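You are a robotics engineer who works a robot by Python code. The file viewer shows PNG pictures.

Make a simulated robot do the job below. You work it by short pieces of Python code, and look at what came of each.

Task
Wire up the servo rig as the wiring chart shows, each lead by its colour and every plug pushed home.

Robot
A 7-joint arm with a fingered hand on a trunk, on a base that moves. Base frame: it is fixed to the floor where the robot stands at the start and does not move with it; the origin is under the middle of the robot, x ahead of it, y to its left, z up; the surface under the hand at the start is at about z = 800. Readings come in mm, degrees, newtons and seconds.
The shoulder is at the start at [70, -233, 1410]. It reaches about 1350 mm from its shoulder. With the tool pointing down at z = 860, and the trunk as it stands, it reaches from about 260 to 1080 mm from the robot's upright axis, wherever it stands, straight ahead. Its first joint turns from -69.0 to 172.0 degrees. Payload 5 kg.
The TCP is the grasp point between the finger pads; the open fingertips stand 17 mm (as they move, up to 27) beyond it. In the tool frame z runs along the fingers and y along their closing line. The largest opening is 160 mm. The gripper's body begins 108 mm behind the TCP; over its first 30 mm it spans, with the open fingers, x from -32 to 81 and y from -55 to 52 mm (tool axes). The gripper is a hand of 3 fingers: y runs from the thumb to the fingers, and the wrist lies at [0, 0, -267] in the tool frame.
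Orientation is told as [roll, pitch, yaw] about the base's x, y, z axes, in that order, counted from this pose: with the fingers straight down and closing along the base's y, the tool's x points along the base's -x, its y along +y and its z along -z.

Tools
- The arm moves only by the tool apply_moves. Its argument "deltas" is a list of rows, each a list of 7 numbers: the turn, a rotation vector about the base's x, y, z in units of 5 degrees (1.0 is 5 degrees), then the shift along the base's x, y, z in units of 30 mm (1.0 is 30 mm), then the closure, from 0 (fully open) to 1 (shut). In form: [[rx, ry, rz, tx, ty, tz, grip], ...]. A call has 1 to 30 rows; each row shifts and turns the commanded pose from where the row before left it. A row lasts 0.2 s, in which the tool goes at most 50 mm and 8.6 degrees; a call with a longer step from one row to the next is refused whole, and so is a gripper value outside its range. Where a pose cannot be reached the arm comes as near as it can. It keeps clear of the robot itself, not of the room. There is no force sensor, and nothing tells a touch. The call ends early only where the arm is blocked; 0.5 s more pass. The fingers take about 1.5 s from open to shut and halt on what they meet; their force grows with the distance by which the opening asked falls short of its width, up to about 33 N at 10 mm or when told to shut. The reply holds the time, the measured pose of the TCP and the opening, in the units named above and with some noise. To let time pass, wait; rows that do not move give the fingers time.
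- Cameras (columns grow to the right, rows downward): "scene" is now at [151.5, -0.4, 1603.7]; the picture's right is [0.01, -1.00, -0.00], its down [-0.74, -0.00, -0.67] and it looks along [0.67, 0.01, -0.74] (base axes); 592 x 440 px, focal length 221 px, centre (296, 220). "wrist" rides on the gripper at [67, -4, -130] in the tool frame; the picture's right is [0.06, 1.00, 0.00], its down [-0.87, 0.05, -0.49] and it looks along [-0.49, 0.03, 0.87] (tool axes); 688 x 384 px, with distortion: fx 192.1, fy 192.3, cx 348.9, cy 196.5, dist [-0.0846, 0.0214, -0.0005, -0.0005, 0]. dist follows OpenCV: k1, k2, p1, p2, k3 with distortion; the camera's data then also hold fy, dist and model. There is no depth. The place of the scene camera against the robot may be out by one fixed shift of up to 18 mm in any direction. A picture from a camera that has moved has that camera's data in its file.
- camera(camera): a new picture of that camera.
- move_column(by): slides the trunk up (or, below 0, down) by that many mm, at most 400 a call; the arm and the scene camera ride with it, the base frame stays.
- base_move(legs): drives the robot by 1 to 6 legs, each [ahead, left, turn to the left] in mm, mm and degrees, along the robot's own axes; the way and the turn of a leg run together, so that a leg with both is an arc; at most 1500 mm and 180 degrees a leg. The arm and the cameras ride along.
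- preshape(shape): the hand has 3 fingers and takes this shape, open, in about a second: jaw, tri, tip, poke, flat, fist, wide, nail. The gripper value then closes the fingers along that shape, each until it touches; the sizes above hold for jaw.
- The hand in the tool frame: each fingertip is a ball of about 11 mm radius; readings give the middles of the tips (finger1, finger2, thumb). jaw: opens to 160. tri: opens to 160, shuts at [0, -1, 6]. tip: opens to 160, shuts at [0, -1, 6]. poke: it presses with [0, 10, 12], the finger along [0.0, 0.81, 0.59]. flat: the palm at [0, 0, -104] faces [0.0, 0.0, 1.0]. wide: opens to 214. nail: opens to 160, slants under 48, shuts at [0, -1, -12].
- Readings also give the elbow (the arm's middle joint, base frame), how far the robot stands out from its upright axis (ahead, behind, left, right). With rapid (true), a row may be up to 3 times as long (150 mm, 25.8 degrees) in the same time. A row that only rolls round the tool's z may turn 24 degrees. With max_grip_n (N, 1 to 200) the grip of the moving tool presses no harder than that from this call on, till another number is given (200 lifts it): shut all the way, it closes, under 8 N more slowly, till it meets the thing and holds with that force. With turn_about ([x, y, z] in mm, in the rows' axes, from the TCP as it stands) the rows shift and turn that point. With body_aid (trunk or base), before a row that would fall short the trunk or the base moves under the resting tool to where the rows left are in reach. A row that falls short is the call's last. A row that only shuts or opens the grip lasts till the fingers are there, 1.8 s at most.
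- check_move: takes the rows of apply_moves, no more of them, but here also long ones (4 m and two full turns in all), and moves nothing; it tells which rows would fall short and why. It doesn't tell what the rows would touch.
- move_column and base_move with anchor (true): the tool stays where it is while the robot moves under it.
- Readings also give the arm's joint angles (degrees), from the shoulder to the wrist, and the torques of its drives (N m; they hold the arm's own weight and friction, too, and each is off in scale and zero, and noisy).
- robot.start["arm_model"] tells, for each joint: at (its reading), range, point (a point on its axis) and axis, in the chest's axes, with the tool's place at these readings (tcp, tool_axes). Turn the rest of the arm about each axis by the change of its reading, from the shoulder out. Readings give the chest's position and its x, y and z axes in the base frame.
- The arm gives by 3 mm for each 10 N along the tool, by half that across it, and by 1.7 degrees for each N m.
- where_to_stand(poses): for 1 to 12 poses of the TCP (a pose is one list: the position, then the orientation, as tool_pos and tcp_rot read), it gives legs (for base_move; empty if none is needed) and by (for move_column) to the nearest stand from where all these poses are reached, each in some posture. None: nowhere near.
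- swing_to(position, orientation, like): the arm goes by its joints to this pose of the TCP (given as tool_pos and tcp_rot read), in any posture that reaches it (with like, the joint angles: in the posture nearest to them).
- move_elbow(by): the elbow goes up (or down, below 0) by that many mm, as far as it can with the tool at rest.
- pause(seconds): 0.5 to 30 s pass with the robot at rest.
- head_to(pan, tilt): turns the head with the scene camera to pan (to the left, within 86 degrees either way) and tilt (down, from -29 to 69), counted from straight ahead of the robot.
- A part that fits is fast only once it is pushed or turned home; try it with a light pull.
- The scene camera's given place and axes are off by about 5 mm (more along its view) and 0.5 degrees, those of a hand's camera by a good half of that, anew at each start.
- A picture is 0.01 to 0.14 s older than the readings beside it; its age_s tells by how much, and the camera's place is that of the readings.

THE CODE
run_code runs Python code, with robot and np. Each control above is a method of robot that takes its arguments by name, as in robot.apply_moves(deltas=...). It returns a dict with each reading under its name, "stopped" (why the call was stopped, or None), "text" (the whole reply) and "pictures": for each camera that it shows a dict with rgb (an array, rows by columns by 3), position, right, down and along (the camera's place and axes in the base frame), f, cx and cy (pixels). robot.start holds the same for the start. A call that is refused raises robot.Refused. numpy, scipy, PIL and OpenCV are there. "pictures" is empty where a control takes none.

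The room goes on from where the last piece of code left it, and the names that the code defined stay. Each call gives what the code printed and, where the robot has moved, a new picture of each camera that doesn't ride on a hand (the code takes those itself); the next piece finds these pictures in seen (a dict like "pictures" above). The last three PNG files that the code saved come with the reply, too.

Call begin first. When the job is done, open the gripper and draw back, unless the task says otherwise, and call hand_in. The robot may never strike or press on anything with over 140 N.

Request:
begin()

```text
The code runs in /workdir/runs/start0.
time: 0.0
tool_pos: [608.0, 261.2, 1120.2]
tcp_rot: [0.0, 0.1, 0.0]
finger_gap: 159.7
shape: jaw
fingertips: [[14.7, 90.9, 7.0], [-15.5, 89.7, 7.1], [0.1, -92.2, 4.9]]
joint angles: [109.5, -4.2, -102.9, 98.8, -72.9, 16.9, 103.3]
joint torques: [66.69, 11.75, 13.62, -6.31, 0.23, 0.19, -0.59]
elbow: [598.5, -155.3, 1591.4]
trunk travel left (down, up): [-800.0, 140.0]
robot x, y, heading: [-1.4, -1.7, -0.1]
stands out: [689.0, 280.0, 363.0, 308.0]
chest position: [6.8, -2.2, 1407.9]
chest axes: [[1.0, 0.0, -0.0047], [0.0, 1.0, 0.0006], [0.0047, -0.0006, 1.0]]
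head pan, tilt: [0.4, 47.3]
at 0 s; pictures: scene
```

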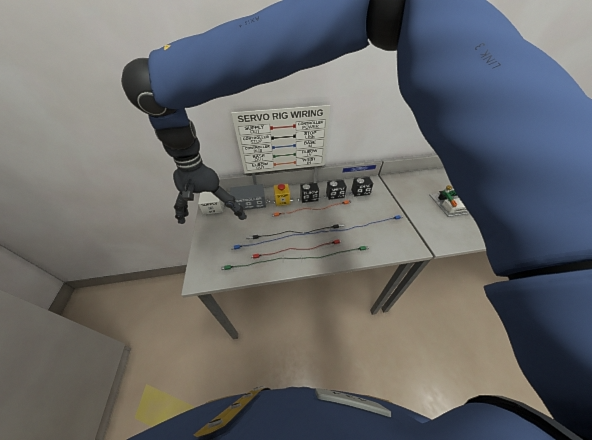

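```python
import numpy as np, cv2
from PIL import Image
print(robot.start.keys())
print(robot.start['arm_model'])
print(robot.start['text'])
r=robot.camera(camera='wrist')
p=r['pictures']['wrist']
print({k:v for k,v in p.items() if k!='rgb'})
Image.fromarray(p['rgb']).resize((1376,768),Image.LANCZOS).save('w.png')
r=robot.camera(camera='scene')
p=r['pictures']['scene']
print({k:v for k,v in p.items() if k!='rgb'})
Image.fromarray(p['rgb'][90:310,170:450]).resize((1400,1100),Image.LANCZOS).save('s.png')
```

```text
dict_keys(['stopped', 'text', 'time', 'tool_pos', 'tcp_rot', 'finger_gap', 'shape', 'fingertips', 'joint angles', 'joint torques', 'elbow', 'trunk travel left (down, up)', 'robot x, y, heading', 'stands out', 'chest position', 'chest axes', 'head pan, tilt', 'pictures', 'arm_model'])
{'at': [109.53, -4.19, -102.86, 98.78, -72.93, 16.89, 103.3], 'range': [[-66.0, 170.0], [-23.0, 147.0], [-147.0, 147.0], [2.0, 144.0], [-84.0, 84.0], [-115.0, 115.0], [-172.0, 172.0]], 'point': [[63.4, -144.4, 0.9], [63.4, -232.3, 1.0], [221.5, -220.0, 57.9], [590.7, -154.5, 181.9], [568.5, 256.6, 73.1], [595.9, 262.8, -16.9], [596.3, 262.7, -71.9]], 'axis': [[0.0, -1.0, 0.0006], [0.3388, -0.0006, -0.9409], [0.9384, 0.0732, 0.3378], [-0.3456, 0.2226, 0.9116], [0.9286, 0.2208, 0.2981], [-0.2304, 0.9731, -0.003], [0.0084, -0.0011, -1.0]], 'slides': [False, False, False, False, False, False, False], 'tcp': [598.1, 262.5, -283.6], 'tool_axes': [[-1.0, -0.0003, -0.0084], [-0.0003, 1.0, -0.0011], [0.0084, -0.0011, -1.0]]}
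time: 0.0
tool_pos: [608.0, 261.2, 1120.2]
tcp_rot: [0.0, 0.1, 0.0]
finger_gap: 159.7
shape: jaw
fingertips: [[14.7, 90.9, 7.0], [-15.5, 89.7, 7.1], [0.1, -92.2, 4.9]]
joint angles: [109.5, -4.2, -102.9, 98.8, -72.9, 16.9, 103.3]
joint torques: [66.69, 11.75, 13.62, -6.31, 0.23, 0.19, -0.59]
elbow: [598.5, -155.3, 1591.4]
trunk travel left (down, up): [-800.0, 140.0]
robot x, y, heading: [-1.4, -1.7, -0.1]
stands out: [689.0, 280.0, 363.0, 308.0]
chest position: [6.8, -2.2, 1407.9]
chest axes: [[1.0, 0.0, -0.0047], [0.0, 1.0, 0.0006], [0.0047, -0.0006, 1.0]]
head pan, tilt: [0.4, 47.3]
{'position': array([ 542.4,  257.5, 1250.2]), 'right': array([-6.130e-02,  9.981e-01, -5.000e-04]), 'down': array([0.87  , 0.0537, 0.4902]), 'along': array([ 0.4893,  0.0296, -0.8716]), 'f': 192.1, 'cx': 348.9, 'cy': 196.5, 'fy': 192.3, 'dist': array([-0.0846,  0.0214, -0.0005, -0.0005,  0.    ]), 'model': 'radial', 'age_s': 0.033}
{'position': array([ 1.5150e+02, -4.0000e-01,  1.6037e+03]), 'right': array([ 7.2e-03, -1.0e+00, -7.0e-04]), 'down': array([-0.7386, -0.0049, -0.6741]), 'along': array([ 0.6741,  0.0054, -0.7386]), 'f': 220.6, 'cx': 296.0, 'cy': 220.0, 'age_s': 0.053}
at 0 s; pictures: w.png, s.png
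```

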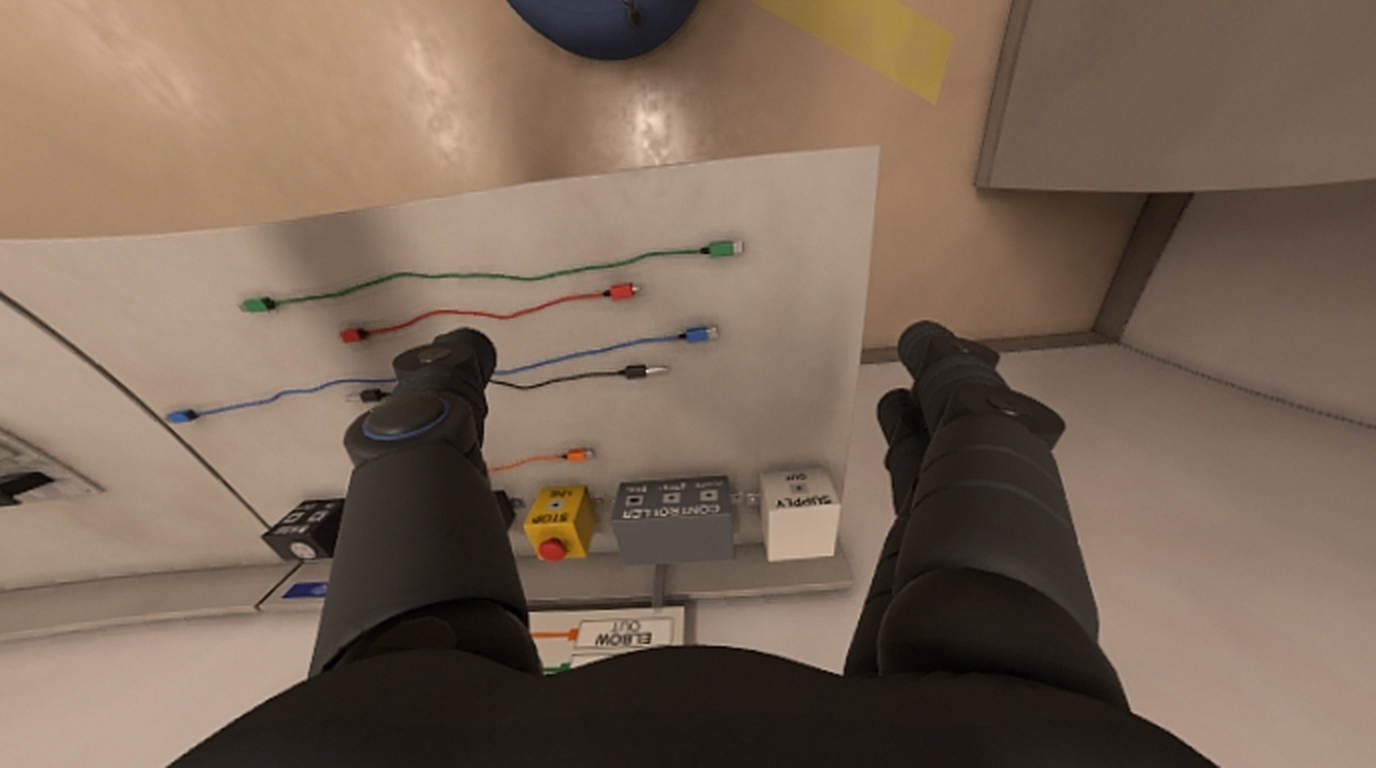

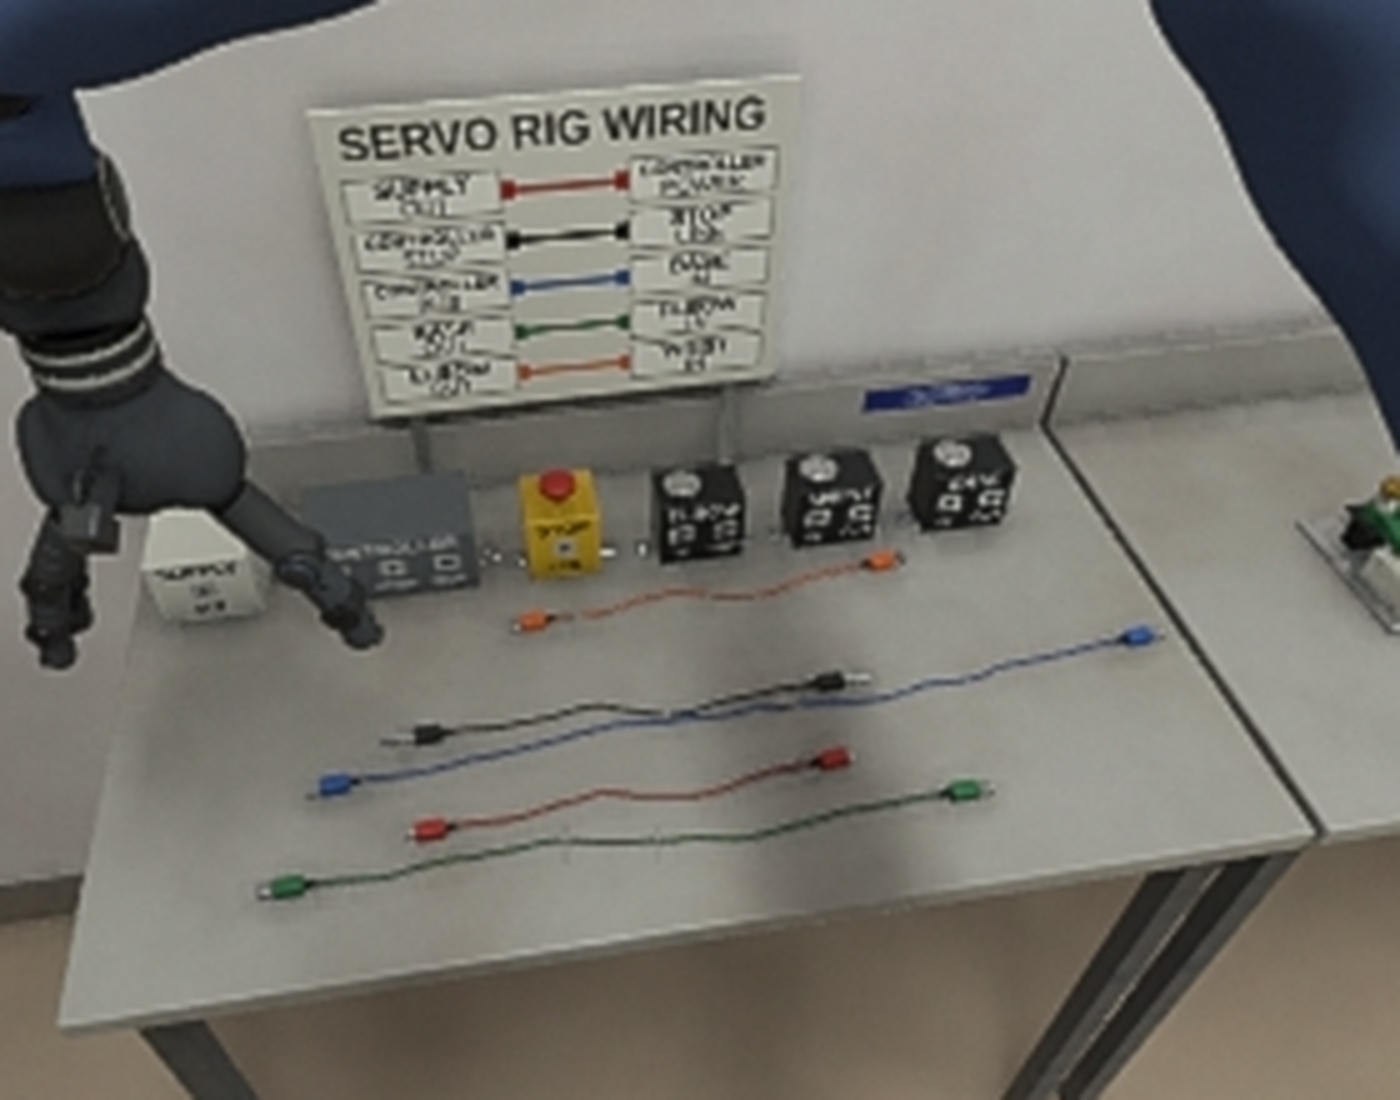

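```python
from scipy.spatial.transform import Rotation as Rot
import time, pickle
R0=np.diag([-1.,1,-1])
def rpy2R(rpy): return Rot.from_euler('xyz',rpy,degrees=True).as_matrix()@R0
def R2rpy(R): return Rot.from_matrix(R@R0.T).as_euler('xyz',degrees=True)
def Kof(p): return np.array([[p['f'],0,p['cx']],[0,p.get('fy',p['f']),p['cy']],[0,0,1.]])
def Dof(p): return np.array(p.get('dist',np.zeros(5)),float)
def Cof(p):
    M=np.array([p['right'],p['down'],p['along']],float).T
    U,S,Vt=np.linalg.svd(M); return U@Vt
def ray(p,u,v):
    n=cv2.undistortPointsIter(np.array([[[u,v]]],float),Kof(p),Dof(p),None,None,(cv2.TERM_CRITERIA_COUNT|cv2.TERM_CRITERIA_EPS,100,1e-9))[0,0]
    d=Cof(p)@np.array([n[0],n[1],1.]); return np.array(p['position'],float),d/np.linalg.norm(d)
def onz(p,u,v,z):
    o,d=ray(p,u,v); return o+d*(z-o[2])/d[2]
def proj(p,X):
    X=np.atleast_2d(np.array(X,float)); Xc=(X-np.array(p['position']))@Cof(p)
    return cv2.projectPoints(Xc,np.zeros(3),np.zeros(3),Kof(p),Dof(p))[0][:,0]
def tri(obs):
    A=np.zeros((3,3));b=np.zeros(3)
    for p,u,v in obs:
        o,d=ray(p,u,v);M=np.eye(3)-np.outer(d,d);A+=M;b+=M@o
    X=np.linalg.solve(A,b)
    return X,[np.round(proj(p,X)[0]-[u,v],2) for p,u,v in obs]
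np.set_printoptions(precision=2,suppress=True,linewidth=160)
S0=p
W0=robot.camera(camera='wrist')['pictures']['wrist']
def sc(u,v): return (170+(u+.5)/5-.5,90+(v+.5)/5-.5)
for n,(a,b) in dict(gL=((287,887),(720,249)),gR=((965,791),(255,304)),rL=((430,829),(622,291)),rR=((833,758),(351,335)),bL=((334,784),(697,335)),bR=((1138,636),(179,416)),kL=((428,735),(636,372)),kR=((829,682),(371,396)),oL=((533,621),(577,455)),stop=((565,548),(555,505)),sup=((204,590),(798,488)),corner=((60,1025),(878,146))).items():
    print(n,tri([(S0,*sc(*a)),(W0,b[0]/2-.25,b[1]/2-.25)]),onz(S0,*sc(*a),806))
print(onz(S0,*sc(882,561),806), onz(S0,*sc(1320,832),800),onz(S0,*sc(1045,425),800))
```

```text
gL (array([606.48, 282.59, 821.52]), [array([-0.51,  0.27]), array([-0.88,  0.54])]) [616.79 286.4  806.  ]
gR (array([ 696.99, -278.75,  823.29]), [array([-0.41,  1.35]), array([-1.39,  2.15])]) [ 716.24 -288.12  806.  ]
rL (array([660.06, 175.55, 821.21]), [array([-0.7 ,  0.74]), array([-1.27,  1.33])]) [673.69 176.48 806.  ]
rR (array([ 731.83, -170.08,  822.75]), [array([-0.42,  1.3 ]), array([-1.19,  2.13])]) [ 751.55 -176.42  806.  ]
bL (array([705.92, 263.66, 822.41]), [array([-0.52,  0.45]), array([-0.9 ,  0.81])]) [720.   267.38 806.  ]
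bR (array([ 874.28, -479.29,  825.78]), [array([-0.27,  1.72]), array([-1.79,  2.77])]) [ 904.32 -496.29  806.  ]
kL (array([762.43, 190.22, 817.72]), [array([-0.43,  0.65]), array([-0.79,  1.13])]) [775.32 191.61 806.  ]
kR (array([ 821.88, -177.59,  820.47]), [array([-0.28,  1.22]), array([-0.92,  2.  ])]) [ 841.96 -183.05  806.  ]
oL (array([899.92, 103.78, 821.3 ]), [array([-0.21,  0.93]), array([-0.52,  1.59])]) [921.04 105.21 806.  ]
stop (array([969.73,  73.47, 853.76]), [array([-0.05,  1.02]), array([-0.33,  1.79])]) [1029.9    78.29  806.  ]
sup (array([889.27, 409.09, 875.9 ]), [array([-0.26,  0.43]), array([-0.44,  0.77])]) [963.27 447.93 806.  ]
corner (array([496.17, 431.06, 811.46]), [array([-0.88,  0.04]), array([-1.56,  0.28])]) [498.72 430.81 806.  ]
[1011.69 -258.29  806.  ] [ 679.76 -586.47  800.  ] [1261.43 -493.27  800.  ]
at 0 s; pictures: none, as the robot has not moved
```

```python
ST={'pos':np.array(robot.start['tool_pos'],float),'R':rpy2R(robot.start['tcp_rot']),'g':0.0,'last':robot.start}
def meas(r=None):
    r=r or ST['last']; return np.array(r['tool_pos'],float),rpy2R(r['tcp_rot'])
def sync(r):
    ST['last']=r; ST['pos'],ST['R']=meas(r)
def mkrows(pos,R,g,step=30,rstep=6,p0=None,Rs=None):
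    p0=ST['pos'] if p0 is None else p0; Rs=ST['R'] if Rs is None else Rs
    d=np.array(pos,float)-p0; rv=Rot.from_matrix(R@Rs.T).as_rotvec(degrees=True)
    n=int(max(1,np.ceil(np.linalg.norm(d)/step),np.ceil(np.linalg.norm(rv)/rstep)))
    return [list(rv/n/5)+list(d/n/30)+[g]]*n
def brief(r): 
    return f"t={r['time']} pos={r['tool_pos']} rot={r['tcp_rot']} gap={r['finger_gap']} q={r['joint angles']} stopped={r['stopped']}"
def go(pos=None,R=None,g=None,step=30,rstep=6,quiet=False,**kw):
    pos=ST['pos'].copy() if pos is None else np.array(pos,float)
    R=ST['R'] if R is None else (rpy2R(R) if np.ndim(R)==1 else R)
    g=ST['g'] if g is None else g
    rows=mkrows(pos,R,g,step,rstep)
    for i in range(0,len(rows),30):
        r=robot.apply_moves(deltas=[[float(x) for x in q] for q in rows[i:i+30]],**kw)
        ST['last']=r; ST['g']=g
        if r['stopped']:
            print('STOPPED',r['text']); sync(r); return r
    ST['pos']=pos; ST['R']=R
    if not quiet: print(brief(r))
    return r
def chk(pos,R):
    R=rpy2R(R) if np.ndim(R)==1 else R
    rows=mkrows(pos,R,ST['g'],100,20)
    print(robot.check_move(deltas=[[float(x) for x in q] for q in rows])['text'])
def wr():
    r=robot.camera(camera='wrist'); p=r['pictures']['wrist']; p['r']={k:v for k,v in r.items() if k!='pictures'}; return p
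def scn():
    r=robot.camera(camera='scene'); return r['pictures']['scene']
def show(p,name,box=None,s=2,flip=False):
    im=p['rgb']
    if box is not None: im=im[box[1]:box[3],box[0]:box[2]]
    im=cv2.resize(im,None,fx=s,fy=s,interpolation=cv2.INTER_CUBIC)
    if flip: im=im[::-1,::-1]
    Image.fromarray(np.ascontiguousarray(im)).save(name)
chk([800,100,1120],[0,-50,10])
print(robot.camera(camera='wrist')['text'])
```

```text
every row is in reach
fingertips at the last pose, as now bent (base frame): [[780.0, 189.0, 1105.0], [799.0, 192.0, 1128.0], [819.0, 11.0, 1118.0]]
taken
at 0 s; pictures: scene
```

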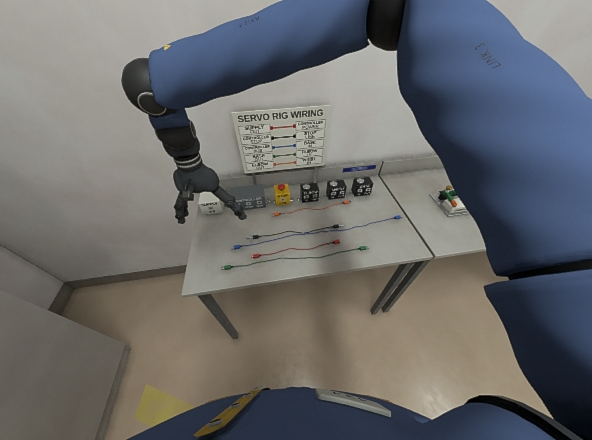

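```python
go([900,90,1080],[0,-50,10])
P1=wr(); show(P1,'w.png',flip=True)
```

```text
t=3.6 pos=[900.3, 91.8, 1080.3] rot=[0.3, -49.8, 9.6] gap=159.8 q=[109.4, 10.7, -124.9, 105.0, -47.4, -38.6, 79.7] stopped=None
at 4 s; pictures: scene, w.png
```

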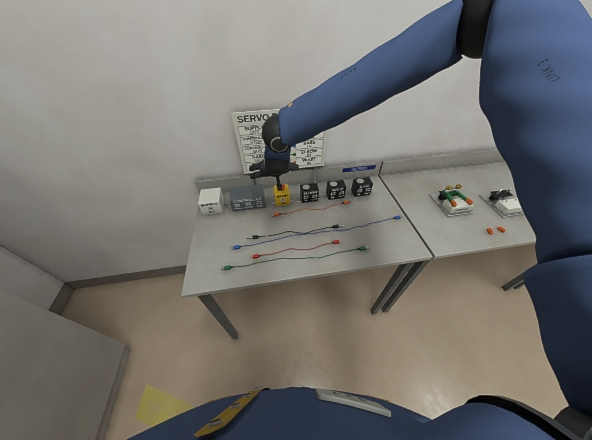

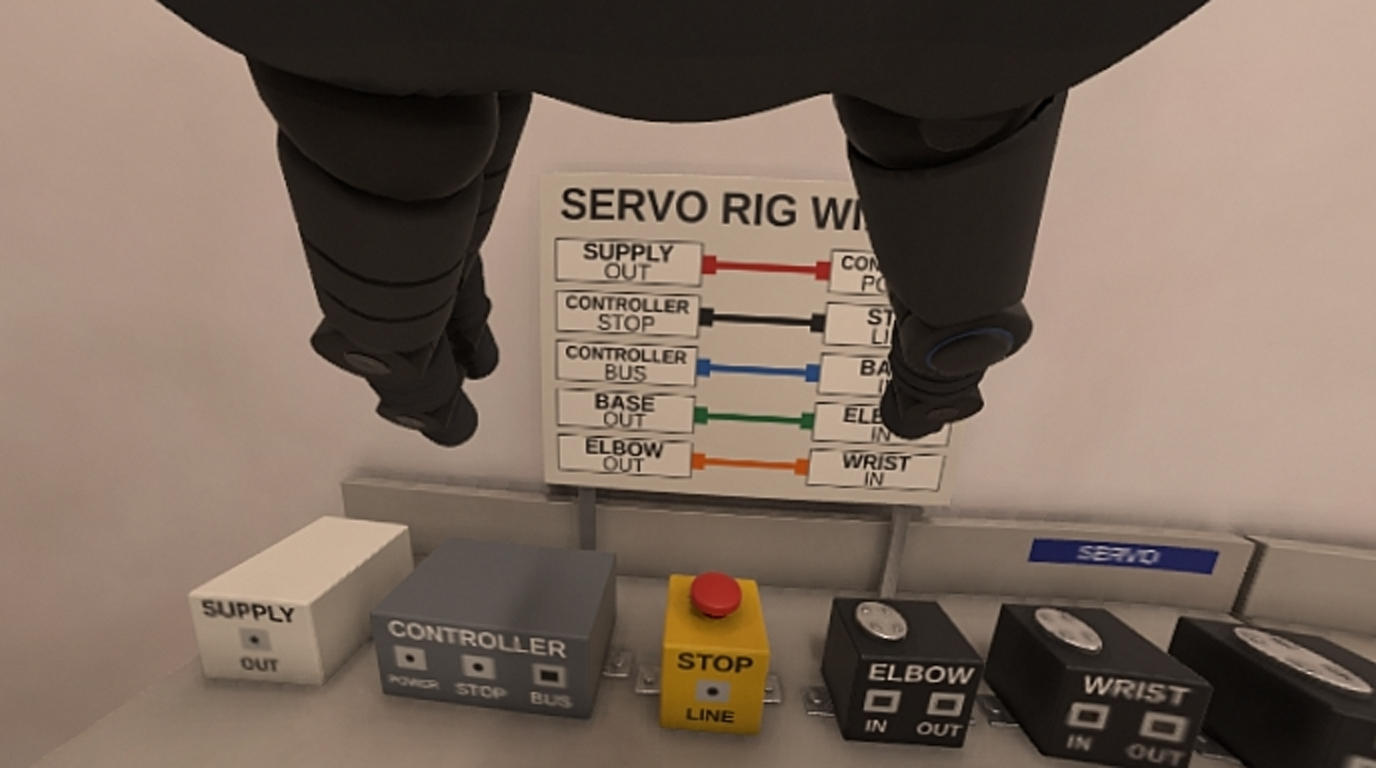

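```python
go([910,30,1080],[0,-50,10])
P2=wr(); show(P2,'w.png',flip=True)
go([900,-220,1000],[0,-20,10])
P3=wr(); show(P3,'w2.png',flip=True)
```

```text
t=4.7 pos=[909.2, 30.6, 1079.8] rot=[0.2, -49.8, 9.5] gap=159.8 q=[108.4, 18.1, -124.3, 107.3, -44.6, -39.8, 72.5] stopped=None
t=7.0 pos=[899.4, -221.7, 1000.7] rot=[0.1, -20.1, 10.1] gap=159.8 q=[105.1, 36.7, -122.5, 97.8, -52.3, -6.8, 49.6] stopped=None
at 7 s; pictures: scene, w.png, w2.png
```

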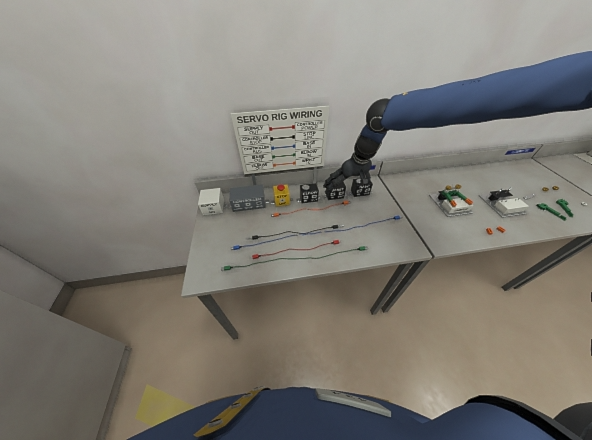

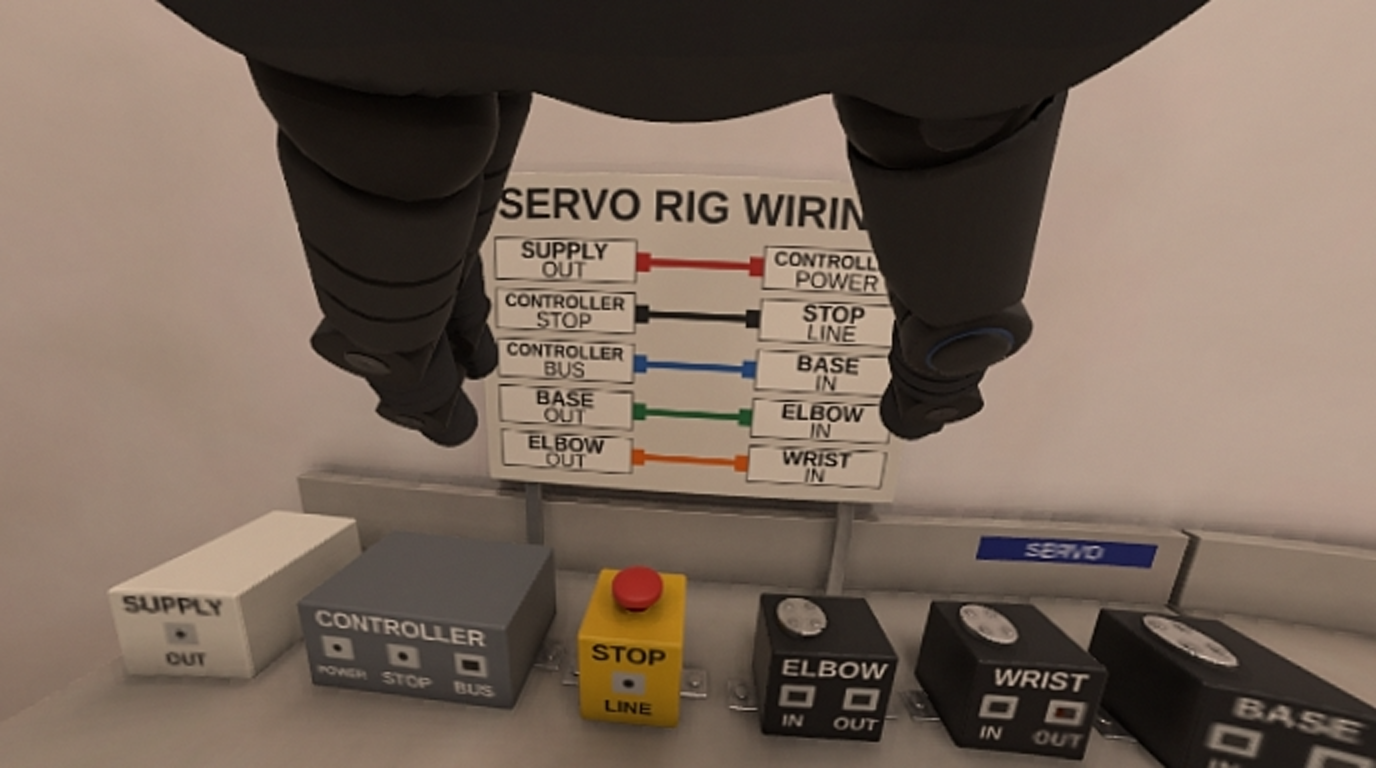

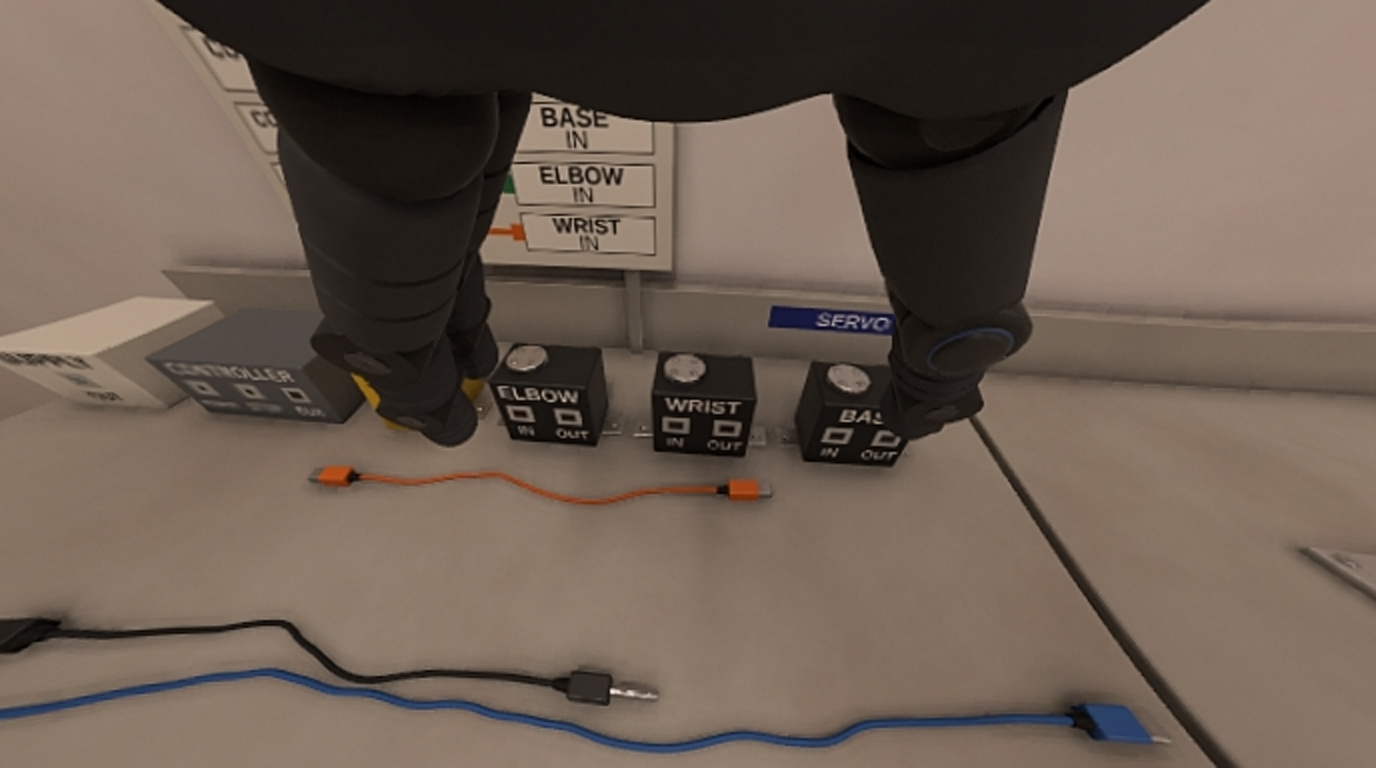

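```python
go([800,-100,1020],[0,-20,10])
ims=[]
for sh in ['tri','tip','nail']:
    r=robot.preshape(shape=sh); ST['g']=0
    print(sh,r['finger_gap'],r['fingertips'])
    for g in [0.5,0.7,0.8,0.87,1.0]:
        r=go(g=g,quiet=True); print('  ',g,r['finger_gap'],r['fingertips'])
        if g==0.87: ims.append(wr()['rgb'][::-1,::-1])
    go(g=0,quiet=True)
Image.fromarray(np.vstack(ims)).save('w.png')
```

```text
t=8.7 pos=[799.7, -101.5, 1019.3] rot=[0.0, -20.2, 10.1] gap=159.8 q=[106.7, 30.5, -119.5, 110.9, -58.1, -12.8, 67.4] stopped=None
tri 159.8 [[13.9, 90.6, 6.0], [-14.9, 90.1, 5.9], [0.1, -92.2, 4.9]]
   0.5 79.9 [[14.7, 50.2, 5.9], [-14.7, 49.0, 6.3], [-0.1, -52.0, 4.9]]
   0.7 45.7 [[14.7, 34.1, 6.2], [-15.8, 34.3, 6.4], [0.2, -33.8, 5.8]]
   0.8 31.9 [[15.3, 27.7, 6.3], [-15.9, 27.6, 6.1], [-0.3, -28.0, 5.2]]
   0.87 20.2 [[15.6, 19.8, 6.1], [-14.9, 20.9, 5.8], [-0.1, -22.3, 4.4]]
   1.0 0.2 [[14.6, 3.7, 4.6], [-15.5, 3.8, 5.5], [-0.2, -5.7, 3.1]]
tip 160.3 [[14.5, 90.5, 5.8], [-14.6, 90.5, 5.9], [-0.2, -92.0, 5.1]]
   0.5 78.5 [[15.9, 49.2, 5.8], [-15.5, 49.9, 6.1], [-0.2, -50.5, 4.9]]
   0.7 47.4 [[14.6, 33.2, 5.2], [-14.4, 33.0, 6.1], [0.0, -33.7, 4.4]]
   0.8 32.0 [[14.5, 24.9, 6.5], [-15.3, 25.1, 6.3], [0.1, -26.8, 4.5]]
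   0.87 21.8 [[15.1, 19.8, 6.2], [-14.6, 19.9, 5.7], [0.0, -21.1, 4.1]]
   1.0 0.2 [[15.4, 3.5, 4.2], [-14.5, 3.3, 4.0], [0.2, -4.9, 1.5]]
nail 159.6 [[14.6, 91.2, 5.6], [-14.7, 90.3, 6.0], [0.1, -91.5, 5.2]]
   0.5 78.9 [[14.8, 49.8, 6.0], [-14.6, 50.2, 6.4], [0.5, -52.0, 5.3]]
   0.7 48.4 [[15.3, 33.5, -12.1], [-15.0, 34.5, -11.5], [0.3, -35.6, -11.4]]
   0.8 30.6 [[14.9, 25.9, -12.2], [-14.4, 26.3, -11.6], [-0.1, -27.6, -13.5]]
   0.87 20.3 [[15.2, 21.1, -11.5], [-14.4, 21.4, -11.7], [0.3, -22.9, -13.6]]
   1.0 0.0 [[15.4, 3.1, -13.7], [-15.1, 2.4, -14.2], [-0.5, -6.4, -15.6]]
at 37 s; pictures: scene, w.png
```

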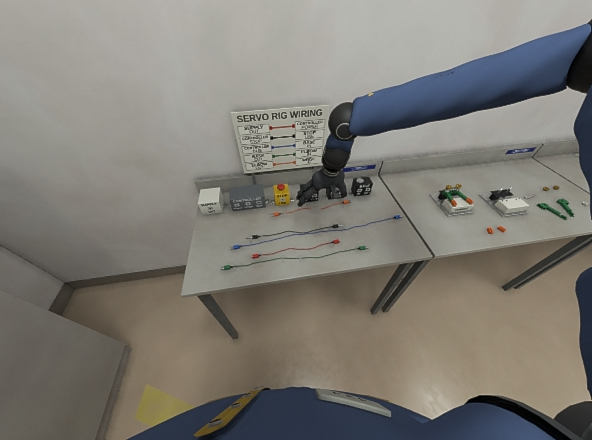

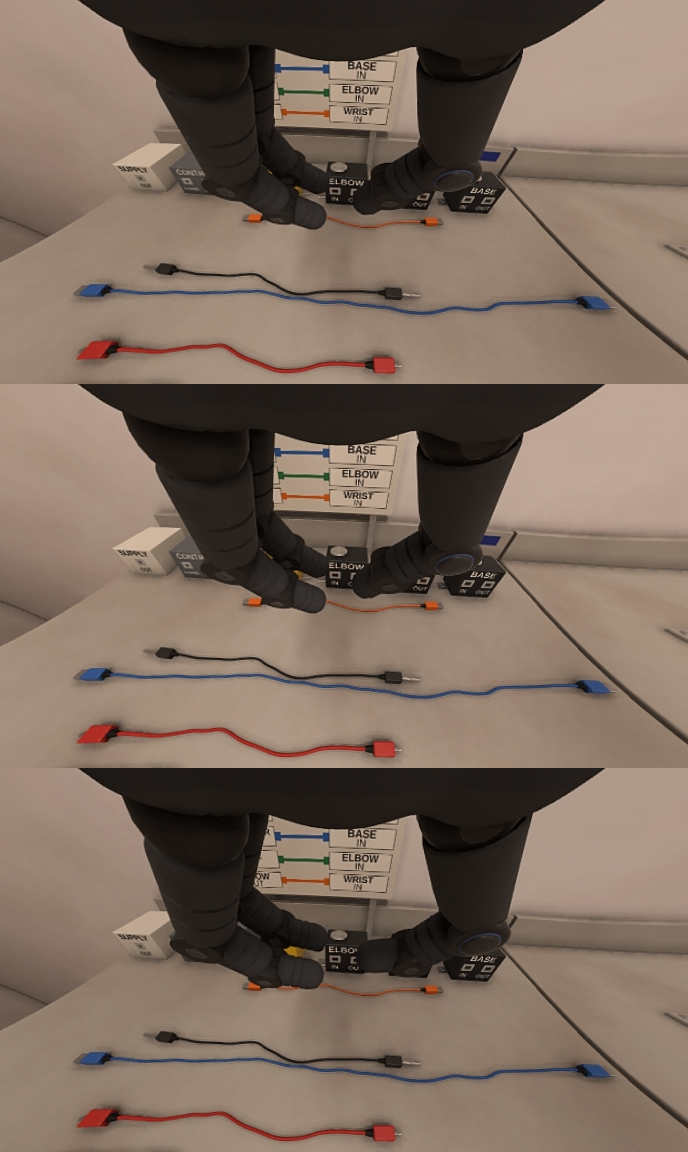

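```python
r=robot.preshape(shape='jaw'); ST['g']=0
def fl(u,v,s=2): # from flipped, enlarged full picture to raw pixel
    return (688-(u+.5)/s-.5, 384-(v+.5)/s-.5)
obs=dict(sup=[(P1,254,640),(P2,180,634),(P3,78,380)],
 pow=[(P1,410,658),(P2,337,647),(P3,201,388)],
 cst=[(P1,478,667),(P2,403,656),(P3,248,392)],
 bus=[(P1,549,676),(P2,470,665),(P3,296,396)],
 stop=[(P1,712,691),(P2,628,683)],
 ein=[(P1,882,701),(P2,796,696),(P3,520,413)],
 eout=[(P1,945,704),(P2,860,699),(P3,568,417)],
 win=[(P1,1087,716),(P2,998,707),(P3,676,425)],
 wout=[(P1,1165,727),(P2,1064,713),(P3,727,428)],
 bin=[(P2,1234,741),(P3,837,436)])
SK={}
for k,o in obs.items():
    oo=[(p,*fl(u,v)) for p,u,v in o]
    if k=='stop': oo.append((W0,555/2-.25,505/2-.25))
    if k=='sup': oo.append((W0,798/2-.25,488/2-.25))
    X,e=tri(oo); SK[k]=X; print(k,X,e)
print(tri([(P3,*fl(333,476)),(W0,577/2-.25,455/2-.25)]))
print(tri([(P3,*fl(589,687)),(W0,371/2-.25,396/2-.25)]))
```

```text
sup [920.78 425.41 839.29] [array([-0.64, -0.32]), array([-0.51, -0.15]), array([1.28, 0.08]), array([0.23, 0.17])]
pow [942.75 299.58 837.89] [array([ 0.31, -0.14]), array([-0.18, -0.28]), array([-0.02,  0.26])]
cst [951.33 244.81 837.9 ] [array([ 0.19, -0.36]), array([ 0.06, -0.3 ]), array([-0.13,  0.4 ])]
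bus [961.08 191.32 836.46] [array([ 0.43, -0.27]), array([-0.32, -0.42]), array([-0.02,  0.42])]
stop [975.65  70.58 842.84] [array([-0.24, -0.56]), array([ 0.07, -0.53]), array([0.13, 0.43])]
ein [999.12 -49.58 838.62] [array([ 0.62, -0.05]), array([-0.71, -0.14]), array([0.1 , 0.12])]
eout [1006.75  -95.16  838.37] [array([ 0.48, -0.1 ]), array([-0.58, -0.32]), array([0.03, 0.27])]
win [1022.89 -193.74  837.93] [array([ 0.46, -0.02]), array([-0.56, -0.32]), array([0.02, 0.22])]
wout [1029.41 -239.06  839.25] [array([1.45, 0.07]), array([-1.43, -0.19]), array([0.12, 0.13])]
bin [1046.73 -337.96  836.97] [array([-0.42, -0.6 ]), array([-0.03,  0.27])]
(array([906.31, 100.77, 806.84]), [array([ 0.03, -0.2 ]), array([0.02, 0.12])])
(array([ 825.71, -186.96,  805.71]), [array([-0.04, -1.08]), array([0.22, 0.35])])
at 38 s; pictures: scene
```

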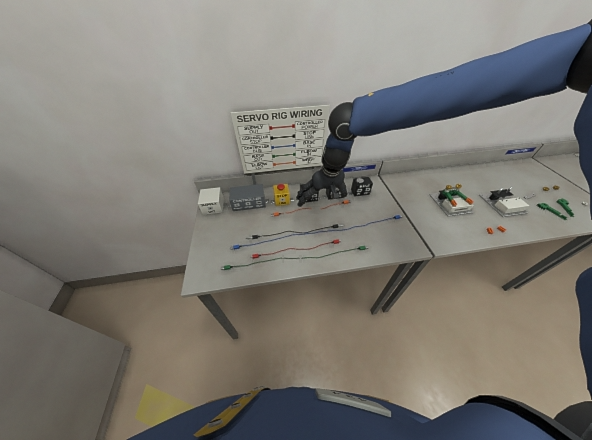

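```python
go([700,-50,1080],[0,-20,10])
r=robot.base_move(legs=[[150,40,9.4]]); print(r['text']); sync(r)
YAW=9.4
def Rz(a): return Rot.from_euler('z',a,degrees=True).as_matrix()
TR=Rz(YAW)
def T(a,b,z): return TR@np.array([a,b,z],float)
def Ti(X): return TR.T@np.array(X,float)
for k in SK: print(k,Ti(SK[k]))
```

```text
t=39.5 pos=[698.7, -49.2, 1080.9] rot=[0.1, -20.3, 10.1] gap=160.2 q=[111.7, 27.2, -115.8, 123.5, -64.5, -12.5, 83.3] stopped=None
time: 41.2
tool_pos: [841.5, 116.5, 1080.9]
tcp_rot: [0.1, -20.3, 19.7]
finger_gap: 160.2
shape: jaw
fingertips: [[15.1, 90.2, 7.3], [-14.9, 89.5, 7.0], [-0.1, -92.8, 4.7]]
joint angles: [111.9, 27.3, -115.7, 123.7, -64.6, -12.4, 83.4]
joint torques: [63.28, -3.54, 13.87, -4.46, 0.77, -0.57, -0.31]
elbow: [770.6, -310.7, 1588.6]
trunk travel left (down, up): [-802.0, 138.0]
robot x, y, heading: [143.1, 54.0, 9.9]
stands out: [732.0, 280.0, 280.0, 557.0]
chest position: [151.6, 48.0, 1410.8]
chest axes: [[0.9861, 0.166, -0.0032], [-0.166, 0.9861, 0.0035], [0.0038, -0.0029, 1.0]]
head pan, tilt: [0.4, 47.3]
sup [977.89 269.31 839.29]
pow [979.02 141.58 837.89]
cst [978.54  86.15 837.9 ]
bus [979.42  31.78 836.46]
stop [974.07 -89.72 842.84]
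ein [ 977.61 -212.09  838.62]
eout [ 977.69 -258.32  838.37]
win [ 977.52 -358.2   837.93]
wout [ 976.54 -403.98  839.25]
bin [ 977.48 -504.38  836.97]
at 41 s; pictures: scene
```

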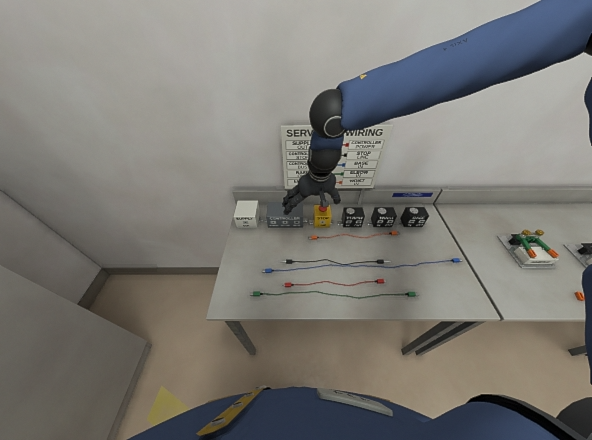

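```python
def RT(pitch=0,yaw=0,roll=0): return rpy2R([roll,pitch,YAW+yaw])
def gt(a,b,z,pitch=0,yaw=0,roll=0,**kw): return go(T(a,b,z),RT(pitch,yaw,roll),**kw)
def wr2(n=3):
    ps=[wr() for i in range(n)]
    p=dict(ps[-1]); p['rgb']=np.clip(np.mean([q['rgb'].astype(float) for q in ps],0)+.5,0,255).astype(np.uint8)
    for k in ['position','right','down','along']: p[k]=np.mean([q[k] for q in ps],0)
    p['tp']=np.mean([q['r']['tool_pos'] for q in ps],0)
    p['tR']=Rot.from_matrix([rpy2R(q['r']['tcp_rot']) for q in ps]).mean().as_matrix()
    p['tips']=np.mean([q['r']['fingertips'] for q in ps],0)
    p['all']=ps
    return p
V=[]
gt(900,-235,950,-30)
gt(925,-235,875,-30); V.append(wr2(5))
for q in V[-1]['all']: print(q['position'],q['along'],q['r']['tool_pos'],q['r']['tcp_rot'],q['r']['time'],q['age_s'])
show(V[-1],'w.png',flip=True)
show(V[-1],'w2.png',box=(250,110,450,230),s=7,flip=True)
```

```text
t=43.6 pos=[928.0, -83.2, 948.3] rot=[-0.2, -29.8, 9.3] gap=160.2 q=[99.6, 48.5, -122.4, 120.8, -52.9, -35.0, 64.7] stopped=None
t=45.3 pos=[954.4, -77.1, 873.8] rot=[-0.2, -29.8, 9.3] gap=160.2 q=[91.4, 46.4, -122.3, 113.2, -44.7, -37.5, 57.2] stopped=None
Traceback (most recent call last):
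  File "code9", line 14, in <module>
    gt(925,-235,875,-30); V.append(wr2(5))
                                   ~~~^^^
  File "code9", line 7, in wr2
    p['tp']=np.mean([q['r']['tool_pos'] for q in ps],0)
                     ~~~~~~^^^^^^^^^^^^
KeyError: 'tool_pos'
at 45 s; pictures: scene
```

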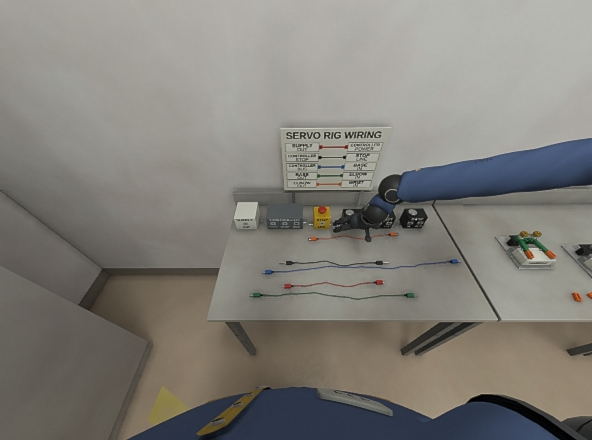

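```python
for i in range(6):
    q=wr(); print(q['position'],q['along'],q['age_s'],q['r'])
for i in range(5):
    r=robot.pause(seconds=0.5); print(r['tool_pos'],r['tcp_rot'],r['robot x, y, heading'],r['chest position'],list(r['pictures']))
print(ST['pos'])
def wr2(n=3):
    ps=[wr() for i in range(n)]
    p=dict(ps[-1]); p['rgb']=np.clip(np.mean([q['rgb'].astype(float) for q in ps],0)+.5,0,255).astype(np.uint8)
    for k in ['position','right','down','along']: p[k]=np.mean([q[k] for q in ps],0)
    p['tp'],p['tR']=meas()
    return p
V.append(wr2(5))
show(V[-1],'w.png',flip=True)
show(V[-1],'w2.png',box=(250,110,450,230),s=7,flip=True)
```

```text
[ 834.6 -100.3  952.5] [ 0.84  0.17 -0.51] 0.017 {'stopped': None, 'text': 'taken', 'taken': ''}
[ 834.6 -100.3  952.5] [ 0.84  0.17 -0.51] 0.017 {'stopped': None, 'text': 'taken', 'taken': ''}
[ 834.6 -100.3  952.5] [ 0.84  0.17 -0.51] 0.017 {'stopped': None, 'text': 'taken', 'taken': ''}
[ 834.6 -100.3  952.5] [ 0.84  0.17 -0.51] 0.017 {'stopped': None, 'text': 'taken', 'taken': ''}
[ 834.6 -100.3  952.5] [ 0.84  0.17 -0.51] 0.017 {'stopped': None, 'text': 'taken', 'taken': ''}
[ 834.6 -100.3  952.5] [ 0.84  0.17 -0.51] 0.017 {'stopped': None, 'text': 'taken', 'taken': ''}
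[954.3, -77.1, 873.9] [-0.2, -29.8, 9.3] [142.7, 53.8, 9.8] [152.4, 47.8, 1422.4] []
[954.4, -77.2, 873.9] [-0.2, -29.8, 9.3] [142.7, 53.8, 9.8] [152.4, 47.8, 1422.4] []
[954.4, -77.2, 873.9] [-0.2, -29.8, 9.3] [142.6, 53.8, 9.8] [152.4, 47.8, 1422.4] []
[954.4, -77.2, 873.9] [-0.2, -29.8, 9.3] [142.6, 53.8, 9.8] [152.4, 47.8, 1422.4] []
[954.4, -77.1, 873.9] [-0.2, -29.8, 9.3] [142.6, 53.8, 9.8] [152.4, 47.8, 1422.4] []
[950.96 -80.77 875.  ]
at 48 s; pictures: scene, w.png, w2.png
```

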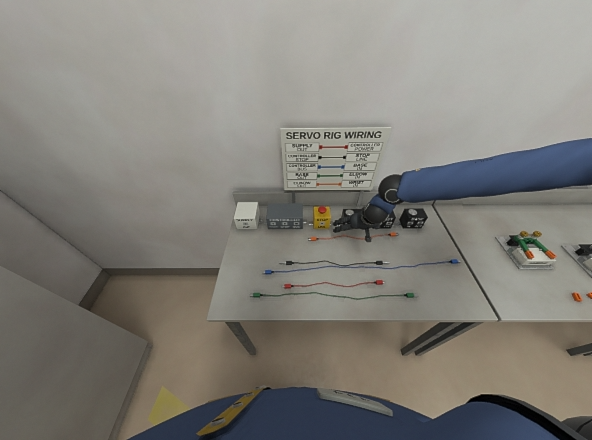

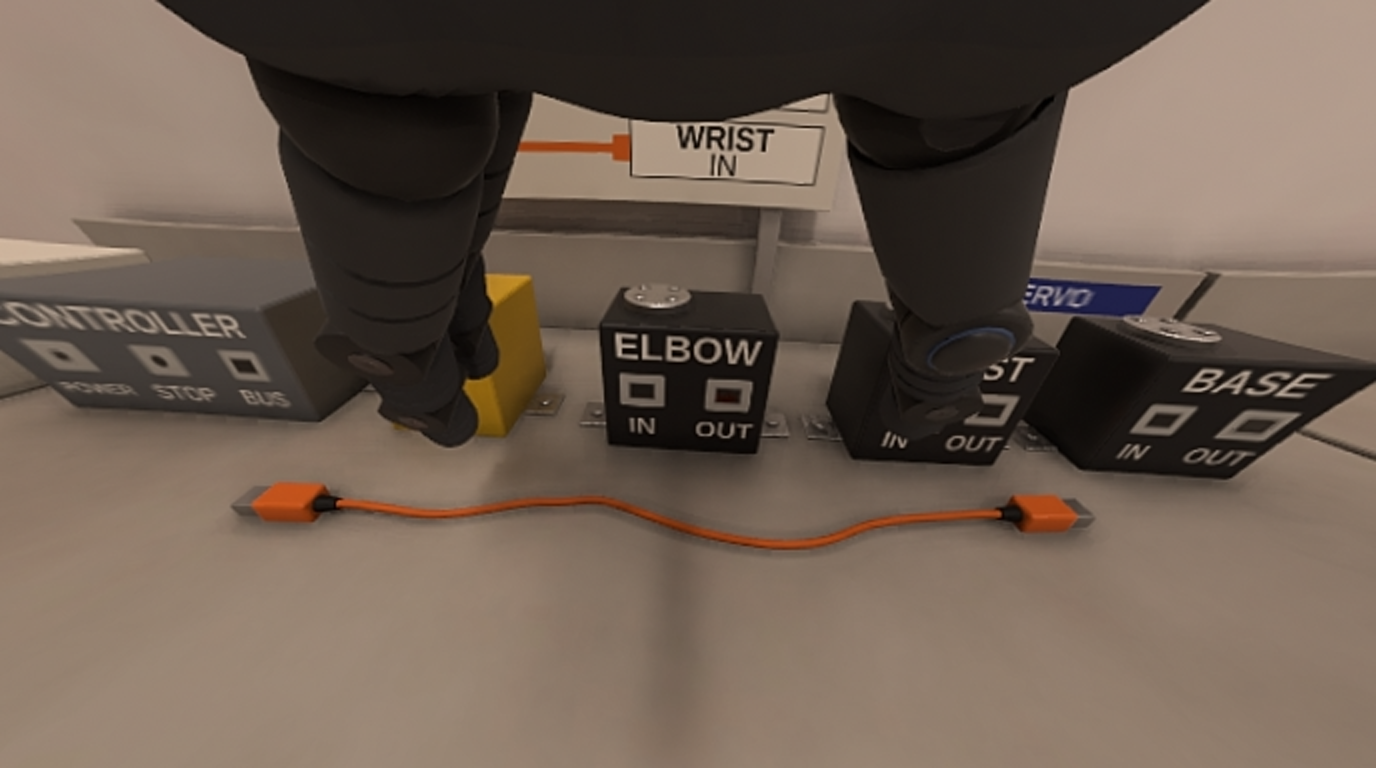

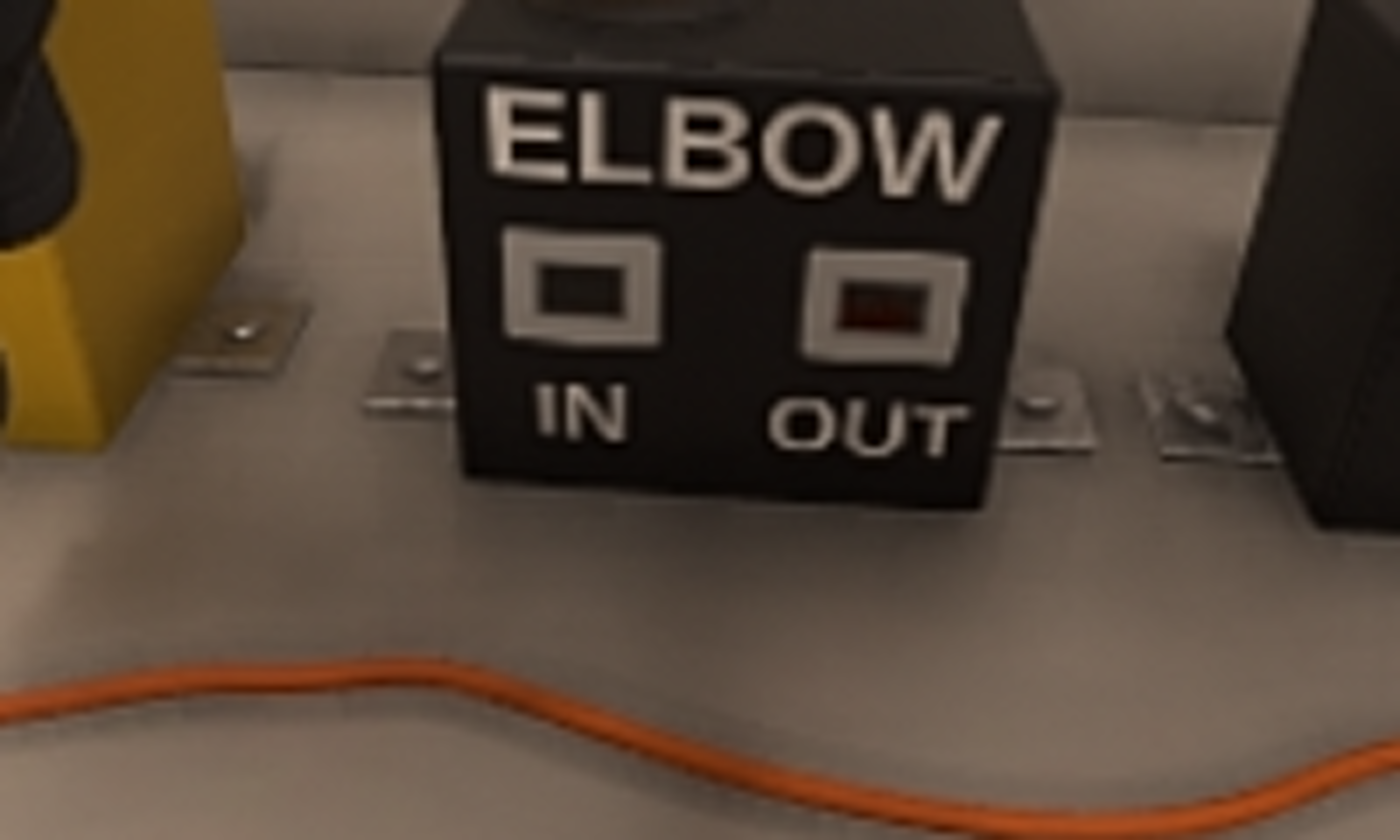

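```python
gt(880,-300,900,-10)
gt(880,-400,880,0); V.append(wr2(1)); show(V[-1],'w.png',flip=True)
gt(760,-330,860,0); V.append(wr2(1)); show(V[-1],'w2.png',flip=True)
gt(760,-330,860,20); V.append(wr2(1)); show(V[-1],'w3.png',flip=True)
```

```text
t=49.0 pos=[918.7, -149.9, 902.4] rot=[0.0, -10.2, 9.5] gap=160.2 q=[96.5, 50.1, -120.6, 109.9, -59.0, -13.5, 56.8] stopped=None
t=50.3 pos=[937.0, -248.6, 878.8] rot=[-0.1, 0.1, 9.5] gap=160.2 q=[95.5, 53.1, -121.0, 98.8, -63.4, -1.1, 44.7] stopped=None
t=51.8 pos=[805.3, -199.5, 860.3] rot=[-0.3, -0.1, 9.5] gap=160.2 q=[92.6, 55.6, -120.7, 115.9, -63.7, -11.2, 57.5] stopped=None
t=53.9 pos=[805.3, -199.5, 859.4] rot=[-0.3, 20.3, 9.0] gap=160.2 q=[92.2, 47.4, -121.0, 102.1, -73.1, 11.3, 52.9] stopped=None
at 54 s; pictures: scene, w.png, w2.png, w3.png
```

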